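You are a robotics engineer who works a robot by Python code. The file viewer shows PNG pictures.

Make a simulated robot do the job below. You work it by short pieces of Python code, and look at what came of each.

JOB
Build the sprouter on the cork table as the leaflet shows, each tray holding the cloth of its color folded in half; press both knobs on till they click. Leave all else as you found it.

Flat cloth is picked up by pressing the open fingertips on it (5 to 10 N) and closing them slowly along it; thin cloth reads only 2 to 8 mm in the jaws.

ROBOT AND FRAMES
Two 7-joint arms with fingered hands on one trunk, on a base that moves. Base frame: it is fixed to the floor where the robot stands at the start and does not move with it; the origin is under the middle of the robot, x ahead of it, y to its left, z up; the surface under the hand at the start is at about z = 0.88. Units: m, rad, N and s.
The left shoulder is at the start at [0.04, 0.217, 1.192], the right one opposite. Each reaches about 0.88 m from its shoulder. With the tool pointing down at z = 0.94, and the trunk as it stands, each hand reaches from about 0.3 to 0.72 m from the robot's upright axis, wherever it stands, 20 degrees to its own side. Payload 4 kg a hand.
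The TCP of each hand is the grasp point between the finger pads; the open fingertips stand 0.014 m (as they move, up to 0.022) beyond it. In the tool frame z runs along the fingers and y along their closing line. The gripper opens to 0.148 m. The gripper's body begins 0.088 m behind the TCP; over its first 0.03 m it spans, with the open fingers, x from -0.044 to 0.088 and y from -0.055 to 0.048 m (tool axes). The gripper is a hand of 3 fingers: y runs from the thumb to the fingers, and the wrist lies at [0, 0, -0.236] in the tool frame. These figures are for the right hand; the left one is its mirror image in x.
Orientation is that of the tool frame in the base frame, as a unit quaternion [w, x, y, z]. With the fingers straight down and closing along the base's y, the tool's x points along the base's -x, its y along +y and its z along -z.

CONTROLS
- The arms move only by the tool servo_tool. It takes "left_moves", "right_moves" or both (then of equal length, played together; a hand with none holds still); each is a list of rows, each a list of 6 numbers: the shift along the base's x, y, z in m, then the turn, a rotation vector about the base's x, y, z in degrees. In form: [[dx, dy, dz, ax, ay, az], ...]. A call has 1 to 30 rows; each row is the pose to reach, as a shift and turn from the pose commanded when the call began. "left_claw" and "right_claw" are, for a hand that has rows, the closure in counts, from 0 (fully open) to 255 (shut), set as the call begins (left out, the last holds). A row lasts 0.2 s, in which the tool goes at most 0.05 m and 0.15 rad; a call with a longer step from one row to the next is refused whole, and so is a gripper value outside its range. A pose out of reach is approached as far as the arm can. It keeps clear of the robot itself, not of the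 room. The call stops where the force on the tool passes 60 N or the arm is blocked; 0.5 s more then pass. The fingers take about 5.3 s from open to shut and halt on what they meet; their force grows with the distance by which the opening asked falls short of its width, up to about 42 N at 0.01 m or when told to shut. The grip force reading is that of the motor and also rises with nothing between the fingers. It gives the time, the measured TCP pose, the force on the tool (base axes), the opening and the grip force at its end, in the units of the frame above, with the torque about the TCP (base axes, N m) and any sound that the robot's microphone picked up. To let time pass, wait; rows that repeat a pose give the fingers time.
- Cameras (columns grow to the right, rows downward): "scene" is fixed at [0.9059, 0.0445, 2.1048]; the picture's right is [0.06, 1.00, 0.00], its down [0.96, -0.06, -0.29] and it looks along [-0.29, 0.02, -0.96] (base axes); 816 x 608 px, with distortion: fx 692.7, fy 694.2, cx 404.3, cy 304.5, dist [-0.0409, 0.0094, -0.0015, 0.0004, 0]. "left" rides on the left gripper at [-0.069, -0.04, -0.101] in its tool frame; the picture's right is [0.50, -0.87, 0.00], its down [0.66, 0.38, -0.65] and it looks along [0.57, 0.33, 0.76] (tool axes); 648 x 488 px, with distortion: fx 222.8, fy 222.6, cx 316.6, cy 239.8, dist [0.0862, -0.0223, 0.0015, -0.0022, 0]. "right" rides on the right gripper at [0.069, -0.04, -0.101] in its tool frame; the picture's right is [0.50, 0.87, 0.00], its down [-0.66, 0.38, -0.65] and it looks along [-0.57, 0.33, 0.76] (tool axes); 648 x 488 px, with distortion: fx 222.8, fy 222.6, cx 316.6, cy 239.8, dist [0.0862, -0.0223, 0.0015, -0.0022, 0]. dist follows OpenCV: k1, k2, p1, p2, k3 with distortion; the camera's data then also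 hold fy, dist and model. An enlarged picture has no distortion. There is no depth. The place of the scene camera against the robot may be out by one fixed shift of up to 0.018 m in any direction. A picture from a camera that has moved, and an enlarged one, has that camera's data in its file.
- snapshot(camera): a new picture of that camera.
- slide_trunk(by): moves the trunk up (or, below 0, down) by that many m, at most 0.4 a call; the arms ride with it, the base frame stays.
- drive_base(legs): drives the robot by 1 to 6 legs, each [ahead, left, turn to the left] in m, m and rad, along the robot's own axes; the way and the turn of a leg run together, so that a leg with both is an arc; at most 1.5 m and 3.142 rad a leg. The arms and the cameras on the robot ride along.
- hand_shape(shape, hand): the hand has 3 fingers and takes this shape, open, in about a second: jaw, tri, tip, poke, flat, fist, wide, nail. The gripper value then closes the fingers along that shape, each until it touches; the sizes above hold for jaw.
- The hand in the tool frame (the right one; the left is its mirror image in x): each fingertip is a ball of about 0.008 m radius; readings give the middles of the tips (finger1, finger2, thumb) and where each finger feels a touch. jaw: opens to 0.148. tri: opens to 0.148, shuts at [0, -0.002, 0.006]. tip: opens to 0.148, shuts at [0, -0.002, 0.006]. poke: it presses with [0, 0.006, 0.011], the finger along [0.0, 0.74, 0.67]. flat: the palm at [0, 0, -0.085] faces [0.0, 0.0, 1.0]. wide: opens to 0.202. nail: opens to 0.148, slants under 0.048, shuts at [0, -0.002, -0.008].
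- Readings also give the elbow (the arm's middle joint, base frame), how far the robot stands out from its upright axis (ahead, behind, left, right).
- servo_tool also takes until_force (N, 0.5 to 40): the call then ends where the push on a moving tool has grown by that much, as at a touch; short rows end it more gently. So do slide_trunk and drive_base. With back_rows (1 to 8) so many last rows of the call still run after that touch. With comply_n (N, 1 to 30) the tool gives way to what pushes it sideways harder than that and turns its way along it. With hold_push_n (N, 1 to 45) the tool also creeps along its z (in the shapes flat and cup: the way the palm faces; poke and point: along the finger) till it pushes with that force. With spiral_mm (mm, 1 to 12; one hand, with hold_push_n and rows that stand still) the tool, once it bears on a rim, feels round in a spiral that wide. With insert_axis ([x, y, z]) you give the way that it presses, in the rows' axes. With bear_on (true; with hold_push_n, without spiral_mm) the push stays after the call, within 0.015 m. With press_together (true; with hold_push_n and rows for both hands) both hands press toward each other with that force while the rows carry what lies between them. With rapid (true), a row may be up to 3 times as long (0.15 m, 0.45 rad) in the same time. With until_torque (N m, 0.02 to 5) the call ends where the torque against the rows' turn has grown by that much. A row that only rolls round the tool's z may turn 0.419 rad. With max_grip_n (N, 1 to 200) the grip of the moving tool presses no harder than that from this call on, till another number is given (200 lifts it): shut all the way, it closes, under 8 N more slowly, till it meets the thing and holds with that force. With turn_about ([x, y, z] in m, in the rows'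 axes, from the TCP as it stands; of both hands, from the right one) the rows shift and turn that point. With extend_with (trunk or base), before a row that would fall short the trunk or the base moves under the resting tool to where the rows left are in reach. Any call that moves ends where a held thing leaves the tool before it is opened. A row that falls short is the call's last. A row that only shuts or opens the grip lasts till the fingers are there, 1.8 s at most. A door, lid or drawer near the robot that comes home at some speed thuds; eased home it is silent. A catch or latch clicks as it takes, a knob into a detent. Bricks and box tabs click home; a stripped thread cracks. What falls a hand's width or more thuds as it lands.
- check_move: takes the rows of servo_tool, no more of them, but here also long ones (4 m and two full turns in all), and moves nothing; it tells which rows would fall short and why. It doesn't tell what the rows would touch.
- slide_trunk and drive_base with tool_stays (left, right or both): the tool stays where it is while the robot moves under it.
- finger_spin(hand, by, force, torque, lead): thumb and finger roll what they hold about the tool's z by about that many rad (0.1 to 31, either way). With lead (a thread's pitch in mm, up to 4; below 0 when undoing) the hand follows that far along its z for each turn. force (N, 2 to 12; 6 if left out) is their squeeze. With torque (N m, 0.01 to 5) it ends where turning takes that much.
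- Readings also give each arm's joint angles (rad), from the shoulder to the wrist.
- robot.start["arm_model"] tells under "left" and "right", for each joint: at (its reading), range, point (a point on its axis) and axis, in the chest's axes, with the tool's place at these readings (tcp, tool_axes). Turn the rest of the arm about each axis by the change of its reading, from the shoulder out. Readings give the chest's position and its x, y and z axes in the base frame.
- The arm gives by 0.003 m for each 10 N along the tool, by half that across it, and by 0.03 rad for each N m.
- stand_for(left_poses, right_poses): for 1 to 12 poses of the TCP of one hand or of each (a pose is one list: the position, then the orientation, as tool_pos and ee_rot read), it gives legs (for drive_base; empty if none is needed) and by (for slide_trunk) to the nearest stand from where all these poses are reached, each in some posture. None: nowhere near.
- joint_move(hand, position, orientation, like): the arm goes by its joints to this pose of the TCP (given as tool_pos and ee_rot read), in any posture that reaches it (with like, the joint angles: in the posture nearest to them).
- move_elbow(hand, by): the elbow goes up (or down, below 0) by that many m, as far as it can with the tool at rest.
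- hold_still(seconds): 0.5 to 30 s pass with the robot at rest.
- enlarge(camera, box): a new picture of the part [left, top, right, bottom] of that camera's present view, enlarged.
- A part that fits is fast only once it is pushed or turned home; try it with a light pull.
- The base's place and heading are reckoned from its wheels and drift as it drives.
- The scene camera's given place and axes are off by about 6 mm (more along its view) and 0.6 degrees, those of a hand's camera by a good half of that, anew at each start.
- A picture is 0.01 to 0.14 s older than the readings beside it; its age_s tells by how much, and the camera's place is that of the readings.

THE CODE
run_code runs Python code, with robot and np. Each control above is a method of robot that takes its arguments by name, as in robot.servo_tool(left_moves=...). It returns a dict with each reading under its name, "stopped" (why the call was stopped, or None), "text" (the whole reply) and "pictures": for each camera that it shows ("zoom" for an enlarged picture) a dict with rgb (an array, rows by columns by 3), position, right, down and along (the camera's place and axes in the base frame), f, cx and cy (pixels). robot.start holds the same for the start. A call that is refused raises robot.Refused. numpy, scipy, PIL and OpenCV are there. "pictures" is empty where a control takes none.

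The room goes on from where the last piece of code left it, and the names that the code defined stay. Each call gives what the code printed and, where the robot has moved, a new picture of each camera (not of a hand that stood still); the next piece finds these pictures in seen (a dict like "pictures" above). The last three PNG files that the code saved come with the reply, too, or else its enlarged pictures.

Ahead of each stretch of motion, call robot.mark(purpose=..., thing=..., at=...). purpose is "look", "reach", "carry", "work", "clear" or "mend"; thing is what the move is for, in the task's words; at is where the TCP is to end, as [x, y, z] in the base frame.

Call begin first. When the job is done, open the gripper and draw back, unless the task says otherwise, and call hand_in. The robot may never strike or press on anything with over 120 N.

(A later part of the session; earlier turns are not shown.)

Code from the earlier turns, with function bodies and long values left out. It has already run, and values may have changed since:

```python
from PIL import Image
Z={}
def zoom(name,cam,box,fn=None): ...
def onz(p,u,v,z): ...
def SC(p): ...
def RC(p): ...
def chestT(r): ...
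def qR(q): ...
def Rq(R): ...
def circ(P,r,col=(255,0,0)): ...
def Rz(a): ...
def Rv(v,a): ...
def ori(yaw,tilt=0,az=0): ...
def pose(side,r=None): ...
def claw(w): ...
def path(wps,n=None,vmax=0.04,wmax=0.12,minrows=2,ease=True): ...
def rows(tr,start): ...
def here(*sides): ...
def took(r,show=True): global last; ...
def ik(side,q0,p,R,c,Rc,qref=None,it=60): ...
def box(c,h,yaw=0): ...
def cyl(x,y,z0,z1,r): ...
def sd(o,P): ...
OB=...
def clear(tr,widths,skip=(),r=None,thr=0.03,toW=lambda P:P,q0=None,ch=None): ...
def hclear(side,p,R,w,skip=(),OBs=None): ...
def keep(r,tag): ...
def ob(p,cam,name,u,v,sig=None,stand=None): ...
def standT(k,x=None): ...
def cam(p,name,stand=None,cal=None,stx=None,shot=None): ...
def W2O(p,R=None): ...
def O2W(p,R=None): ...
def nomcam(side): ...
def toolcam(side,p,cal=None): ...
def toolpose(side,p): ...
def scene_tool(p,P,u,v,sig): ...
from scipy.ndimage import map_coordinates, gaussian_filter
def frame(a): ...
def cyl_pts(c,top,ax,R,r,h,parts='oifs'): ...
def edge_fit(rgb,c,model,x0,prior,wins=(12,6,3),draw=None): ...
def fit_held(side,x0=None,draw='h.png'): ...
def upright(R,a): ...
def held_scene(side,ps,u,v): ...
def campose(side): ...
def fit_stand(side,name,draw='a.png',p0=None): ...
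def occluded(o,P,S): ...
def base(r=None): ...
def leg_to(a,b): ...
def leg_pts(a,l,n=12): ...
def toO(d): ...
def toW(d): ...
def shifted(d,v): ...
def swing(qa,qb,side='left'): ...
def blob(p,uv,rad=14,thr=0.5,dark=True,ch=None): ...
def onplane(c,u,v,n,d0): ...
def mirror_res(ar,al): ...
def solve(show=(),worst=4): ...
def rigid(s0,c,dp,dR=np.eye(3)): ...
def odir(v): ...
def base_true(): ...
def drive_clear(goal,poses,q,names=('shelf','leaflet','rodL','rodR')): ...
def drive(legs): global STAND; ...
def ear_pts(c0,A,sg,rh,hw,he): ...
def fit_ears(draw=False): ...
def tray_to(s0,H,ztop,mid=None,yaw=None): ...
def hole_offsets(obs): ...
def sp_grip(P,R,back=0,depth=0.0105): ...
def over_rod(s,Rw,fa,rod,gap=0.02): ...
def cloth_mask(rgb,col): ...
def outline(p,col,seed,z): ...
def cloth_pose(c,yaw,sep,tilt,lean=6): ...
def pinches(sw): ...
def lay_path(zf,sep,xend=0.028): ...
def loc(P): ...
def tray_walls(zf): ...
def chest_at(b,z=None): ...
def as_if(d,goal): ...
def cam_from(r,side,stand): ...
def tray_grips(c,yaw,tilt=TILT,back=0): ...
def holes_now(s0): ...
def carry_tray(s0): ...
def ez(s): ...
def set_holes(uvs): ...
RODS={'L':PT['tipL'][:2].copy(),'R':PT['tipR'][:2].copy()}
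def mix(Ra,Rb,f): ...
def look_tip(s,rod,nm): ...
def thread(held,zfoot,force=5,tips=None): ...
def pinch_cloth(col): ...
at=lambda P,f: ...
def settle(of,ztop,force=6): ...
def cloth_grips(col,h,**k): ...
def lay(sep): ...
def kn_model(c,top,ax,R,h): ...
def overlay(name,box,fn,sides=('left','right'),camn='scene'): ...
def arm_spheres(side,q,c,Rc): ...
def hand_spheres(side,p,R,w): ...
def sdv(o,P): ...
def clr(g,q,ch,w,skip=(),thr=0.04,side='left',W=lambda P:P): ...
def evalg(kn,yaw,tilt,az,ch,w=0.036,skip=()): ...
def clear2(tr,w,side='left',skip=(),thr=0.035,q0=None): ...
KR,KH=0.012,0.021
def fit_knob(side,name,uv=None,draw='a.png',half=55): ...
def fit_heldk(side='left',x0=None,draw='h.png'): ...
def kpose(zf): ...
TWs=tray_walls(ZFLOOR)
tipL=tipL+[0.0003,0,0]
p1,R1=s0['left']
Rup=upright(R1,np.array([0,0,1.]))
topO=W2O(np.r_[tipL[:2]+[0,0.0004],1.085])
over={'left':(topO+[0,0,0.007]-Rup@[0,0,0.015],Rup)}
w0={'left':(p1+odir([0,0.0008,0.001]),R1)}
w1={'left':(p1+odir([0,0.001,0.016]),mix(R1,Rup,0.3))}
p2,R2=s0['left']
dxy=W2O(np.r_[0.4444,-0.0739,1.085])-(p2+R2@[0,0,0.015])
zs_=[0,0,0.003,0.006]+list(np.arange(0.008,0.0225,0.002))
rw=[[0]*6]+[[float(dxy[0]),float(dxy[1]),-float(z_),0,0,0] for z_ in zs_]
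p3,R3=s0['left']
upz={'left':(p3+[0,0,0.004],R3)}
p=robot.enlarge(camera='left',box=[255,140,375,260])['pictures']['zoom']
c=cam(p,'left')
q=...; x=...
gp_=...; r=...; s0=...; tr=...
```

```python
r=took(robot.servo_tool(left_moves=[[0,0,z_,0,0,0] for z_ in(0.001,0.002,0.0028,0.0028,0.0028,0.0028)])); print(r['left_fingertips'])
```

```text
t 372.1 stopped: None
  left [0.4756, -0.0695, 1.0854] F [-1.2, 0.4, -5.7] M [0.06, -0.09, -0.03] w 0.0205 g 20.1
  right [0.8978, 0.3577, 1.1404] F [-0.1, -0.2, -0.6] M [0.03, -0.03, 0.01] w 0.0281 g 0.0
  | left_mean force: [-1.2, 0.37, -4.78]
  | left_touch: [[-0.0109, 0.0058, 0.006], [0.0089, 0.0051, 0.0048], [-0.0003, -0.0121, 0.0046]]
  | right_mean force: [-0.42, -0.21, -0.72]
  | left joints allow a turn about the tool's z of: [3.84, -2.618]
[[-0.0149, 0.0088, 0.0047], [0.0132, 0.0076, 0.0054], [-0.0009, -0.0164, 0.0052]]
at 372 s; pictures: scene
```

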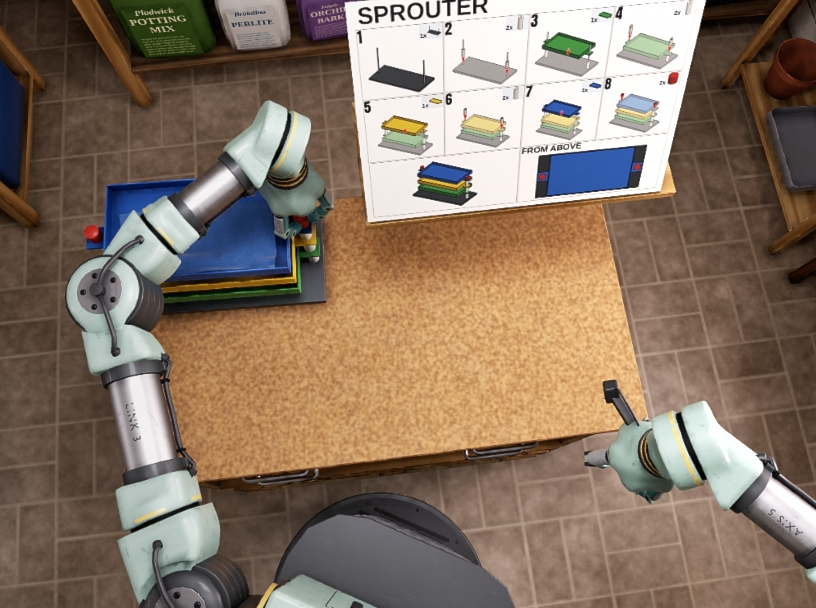

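```python
s0={'left':campose('left')}; p4=s0['left'][0]
d1=odir([0,0.0005,-0.0025])
rw=[[*map(float,d1),0,0,0]]*3+[[*map(float,v),0,0,0] for v in (odir([0,0.0005,0.004]),odir([0,0.0005,0.014]),odir([0.003,0,0.027]),odir([0.014,-0.004,0.040]))]
robot.mark(purpose='clear',thing='sprouter',at=list(map(float,W2O(np.array([0.73,-0.2,1.05])))))
r=took(robot.servo_tool(left_moves=rw,left_claw=claw(0.030)))
s0={s:campose(s) for s in('left','right')}
W=[(np.array([0.56,-0.125,1.145]),ori(318,0,0)),(np.array([0.67,-0.175,1.11]),ori(342,0,0)),(np.array([0.73,-0.2,1.05]),ori(358,0,0))]
tr=path([s0]+[{**toO({'left':w}),'right':s0['right']} for w in W],vmax=0.032,wmax=0.1)
OB['knobL']=('cyl',RODS['L'],1.0626,1.0836,0.012); OB.pop('knA',None)
clear(tr,{'left':(0.03,0.148),'right':(0.028,0.148)},toW=O2W,thr=0.04); print(len(tr))
print(robot.check_move(**rows(tr,s0))['text'].split('\n')[0])
```

```text
t 374.2 stopped: None
  left [0.49, -0.0743, 1.1284] F [-0.7, -0.5, 0.2] M [0.05, -0.12, -0.01] w 0.0304 g 0.1
  right [0.8983, 0.3578, 1.1405] F [0.2, -0.6, -0.4] M [0.11, 0.02, 0.01] w 0.0281 g 0.1
  | left joints allow a turn about the tool's z of: [3.84, -2.618]
left ik err 0.0109 q [ 1.45  1.49 -1.38  2.49 -2.17  1.98  2.37]
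right ik err 0.0001 q [ 2.12  0.8  -1.93  2.11 -1.74  1.71 -1.25]
 clear: {'l-knobL': (0.034, 'thumbtip', 0), 'l-built': (0.038, 'thumbtip', 0)}
14
every row is in reach
at 374 s; pictures: scene, left
```

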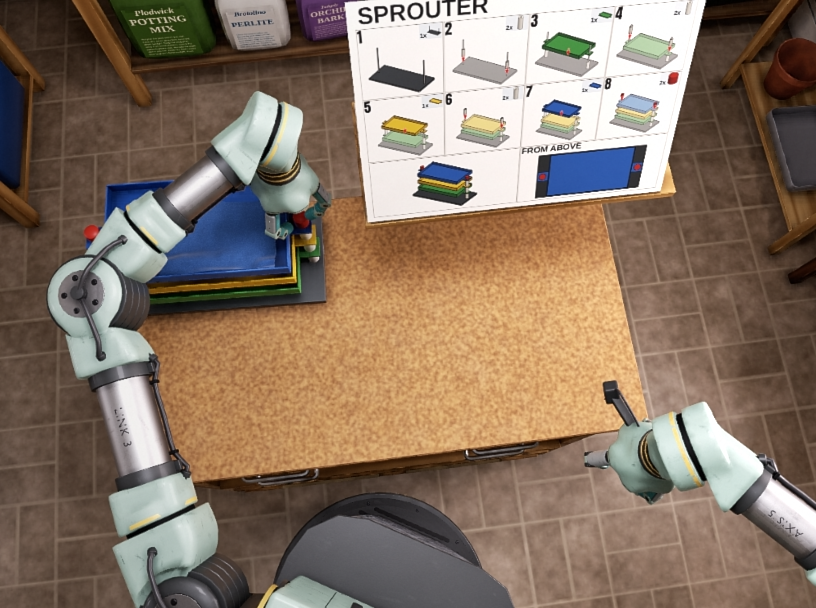

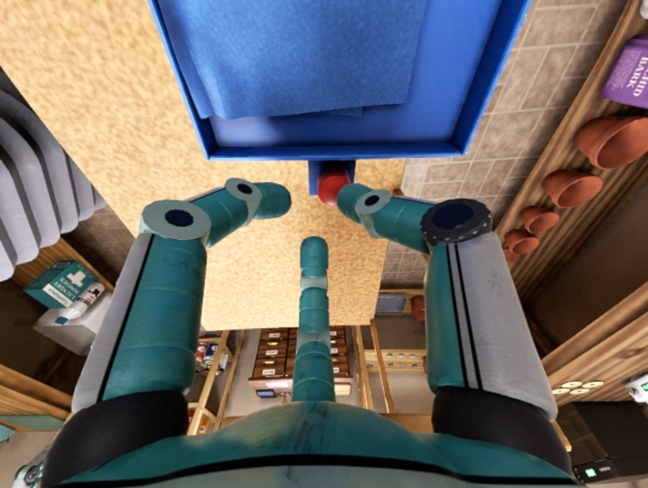

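```python
W=[(np.array([0.555,-0.095,1.14]),ori(316,0,0)),(np.array([0.655,-0.08,1.10]),ori(338,0,0)),(np.array([0.70,-0.06,1.04]),ori(352,0,0))]
tr=path([s0]+[{**toO({'left':w}),'right':s0['right']} for w in W],vmax=0.03,wmax=0.1)
clear(tr,{'left':(0.03,0.148),'right':(0.028,0.148)},toW=O2W,thr=0.05); print(len(tr))
t_=robot.check_move(**rows(tr,s0))['text']; print(t_.split('\n')[0])
robot.mark(purpose='clear',thing='sprouter',at=list(map(float,tr[-1]['left'][0])))
if t_.startswith('every row'): r=took(robot.servo_tool(**rows(tr,s0),left_claw=0,right_claw=0,max_grip_n=200))
zoom('b1','scene',[70,150,345,335],'b1.png')
```

```text
left ik err 0.0001 q [ 1.36  0.97 -1.29  2.34 -2.33  2.15  2.49]
right ik err 0.0001 q [ 2.12  0.8  -1.93  2.11 -1.74  1.71 -1.25]
 clear: {'l-shelf': (0.044, 'fk', 0), 'l-rodL': (0.045, 'thumbtip', 0), 'l-knobL': (0.033, 'thumbtip', 0), 'l-built': (0.037, 'ftip', 0)}
13
every row is in reach
t 377.2 stopped: None
  left [0.7317, -0.0623, 1.0406] F [-0.8, -0.2, 0.2] M [0.03, -0.15, 0.0] w 0.1477 g 0.0
  right [0.8985, 0.3577, 1.1405] F [0.3, -0.6, -0.4] M [0.1, 0.04, 0.01] w 0.1474 g 0.1
  | left joints allow a turn about the tool's z of: [5.76, -0.873]
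  | right joints allow a turn about the tool's z of: [4.363, -1.745]
at 377 s; pictures: scene, right, left, b1.png
```

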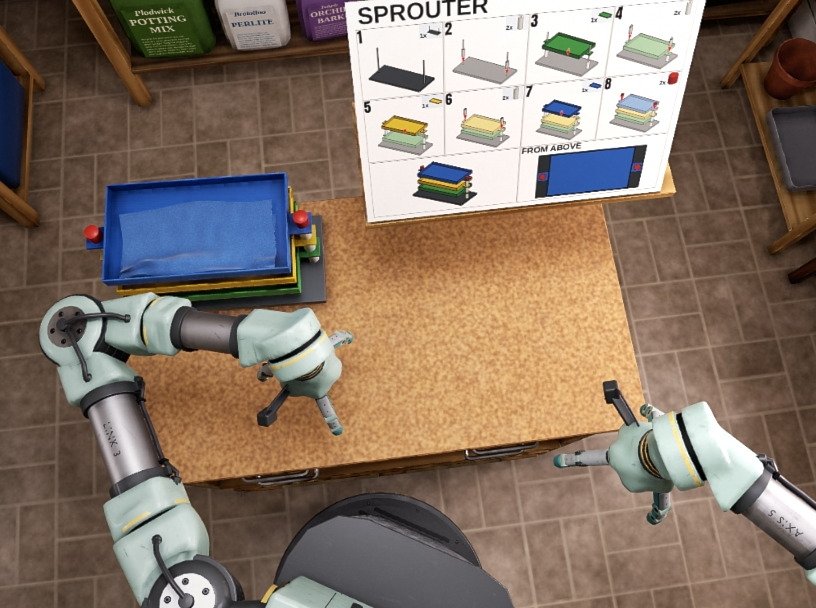

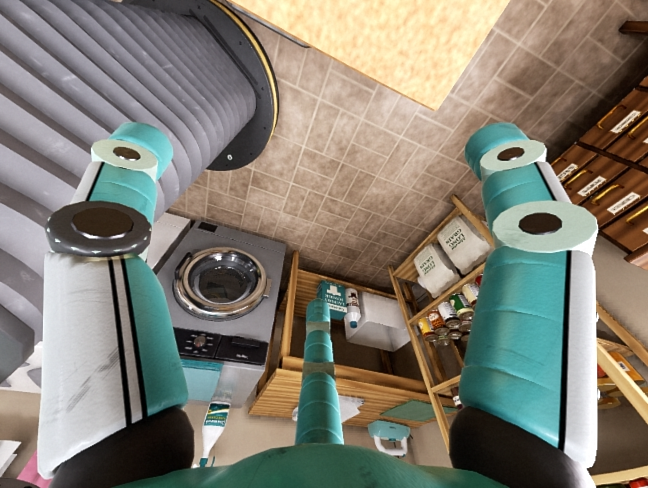

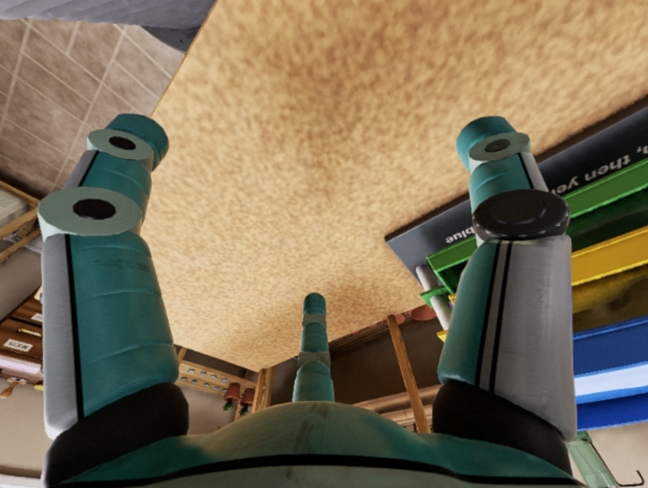

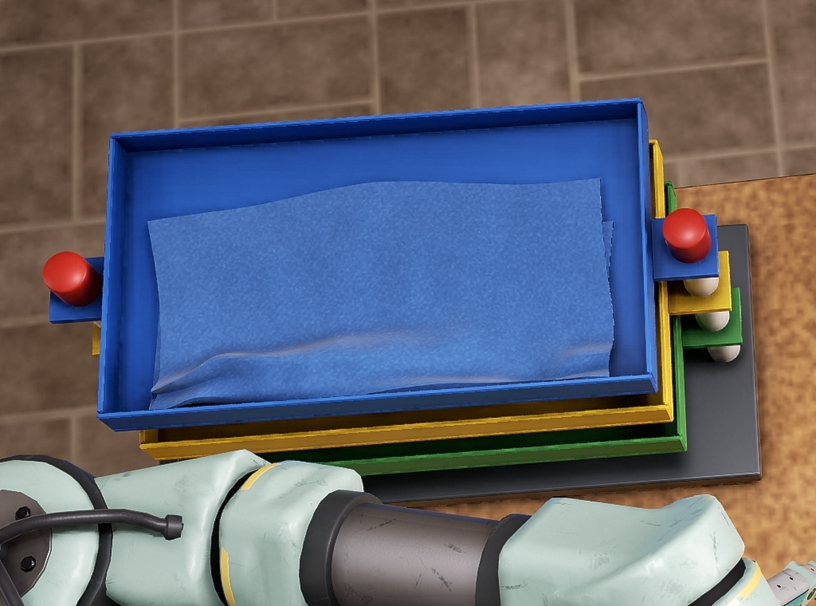

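```python
c=cam(Z['b1'],'scene')
for nm,uv in(('far-left',(111,133)),('far-right',(641,98)),('near-right',(657,375)),('near-left',(98,414))): print(nm,np.round(loc(onz(c,*uv,1.078)),4))
z=zoom('b2','left',[548,130,648,430],'b2.png'); im=z['rgb'].astype(float)/255
Image.fromarray((np.clip(im,0,1)**0.55*255).astype(np.uint8)[::-1,::-1]).save('b2.png')
zoom('b3','scene',[265,190,335,300],'b3.png')
zoom('b1','scene',[100,235,300,300],'b1.png')
```

```text
far-left [-0.0838 -0.1472  0.0212]
far-right [-0.0831  0.1442  0.0212]
near-right [0.081  0.1472 0.0212]
near-left [ 0.0801 -0.1475  0.0212]
at 377 s; pictures: b2.png, b3.png, b1.png
```

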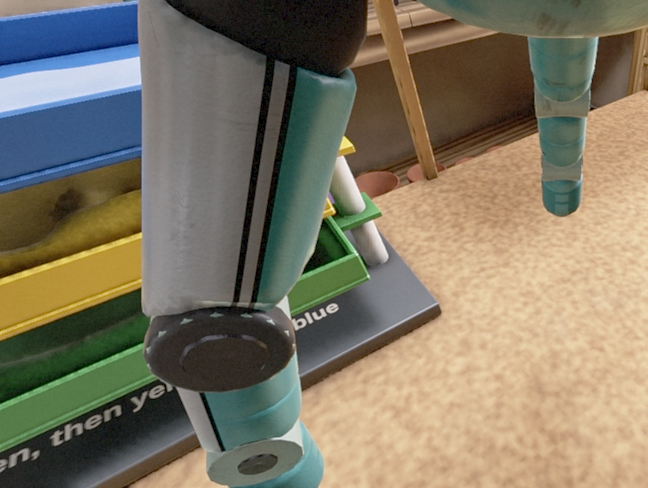

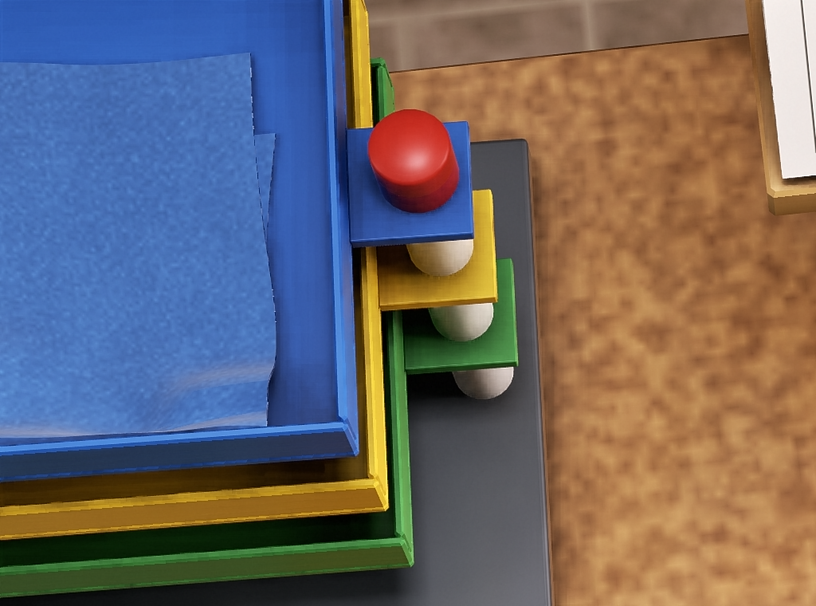

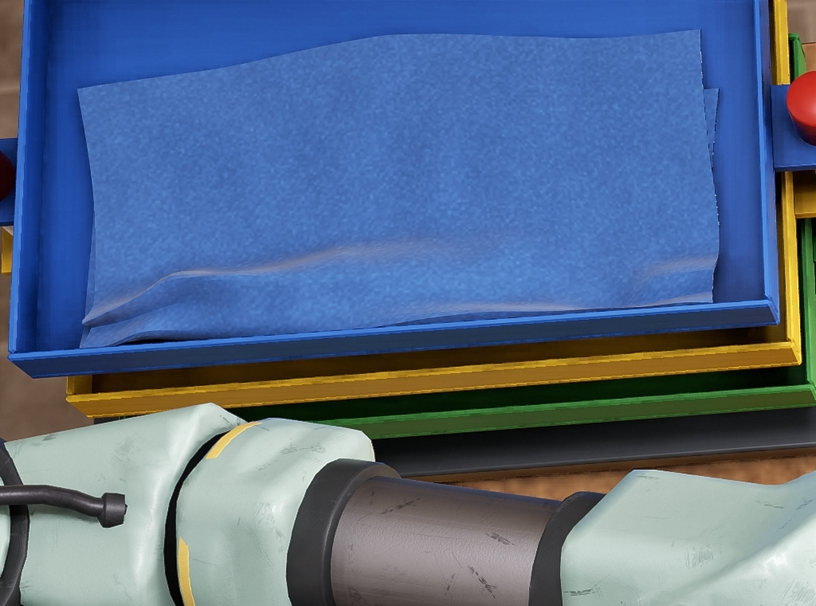

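```python
a=robot.start['pictures']['scene']['rgb']; b=robot.snapshot(camera='scene')['pictures']['scene']['rgb']
Image.fromarray(a).save('a.png')
d=np.abs(gaussian_filter(a.astype(float),(1,1,0))-gaussian_filter(b.astype(float),(1,1,0))).max(2)
Image.fromarray(np.clip(d*3,0,255).astype(np.uint8)).save('b.png')
```

```text
at 377 s; pictures: a.png, b.png
```

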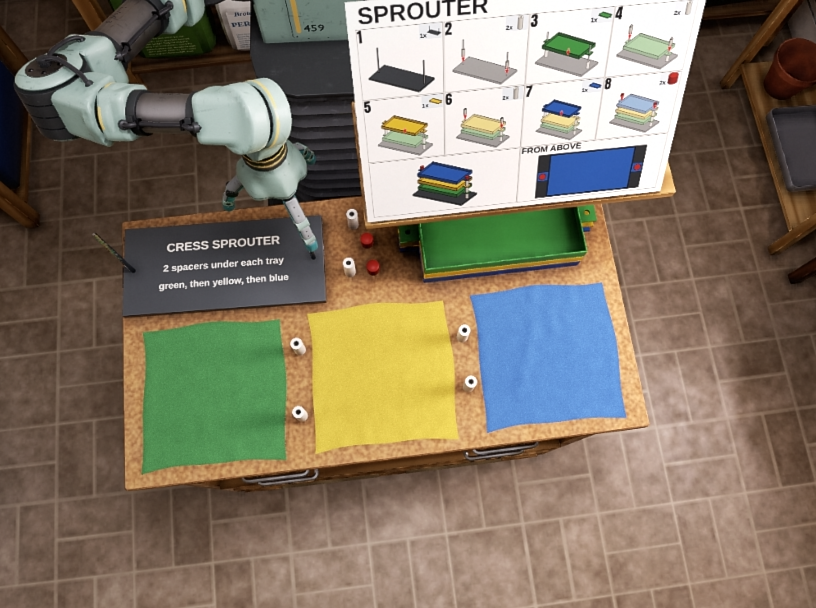

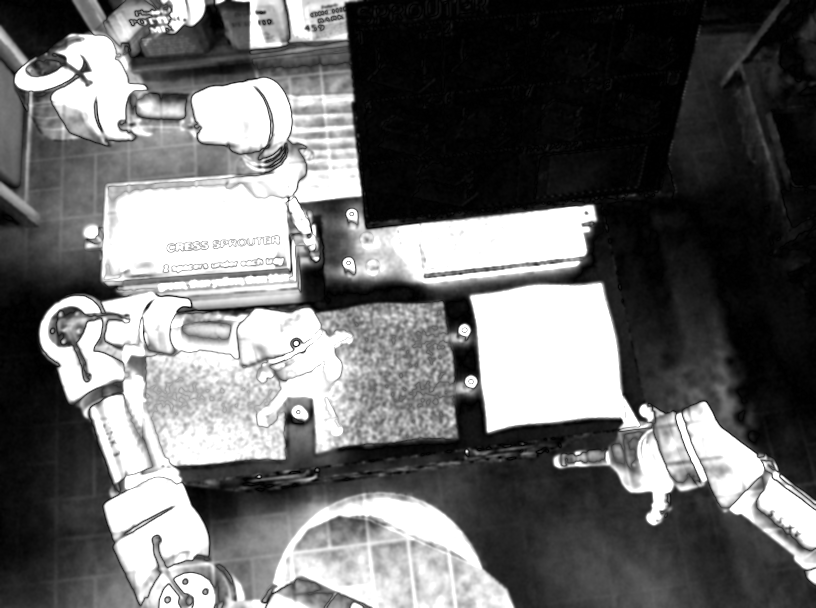

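Request:
hand_in()

```text
Handed in.
```

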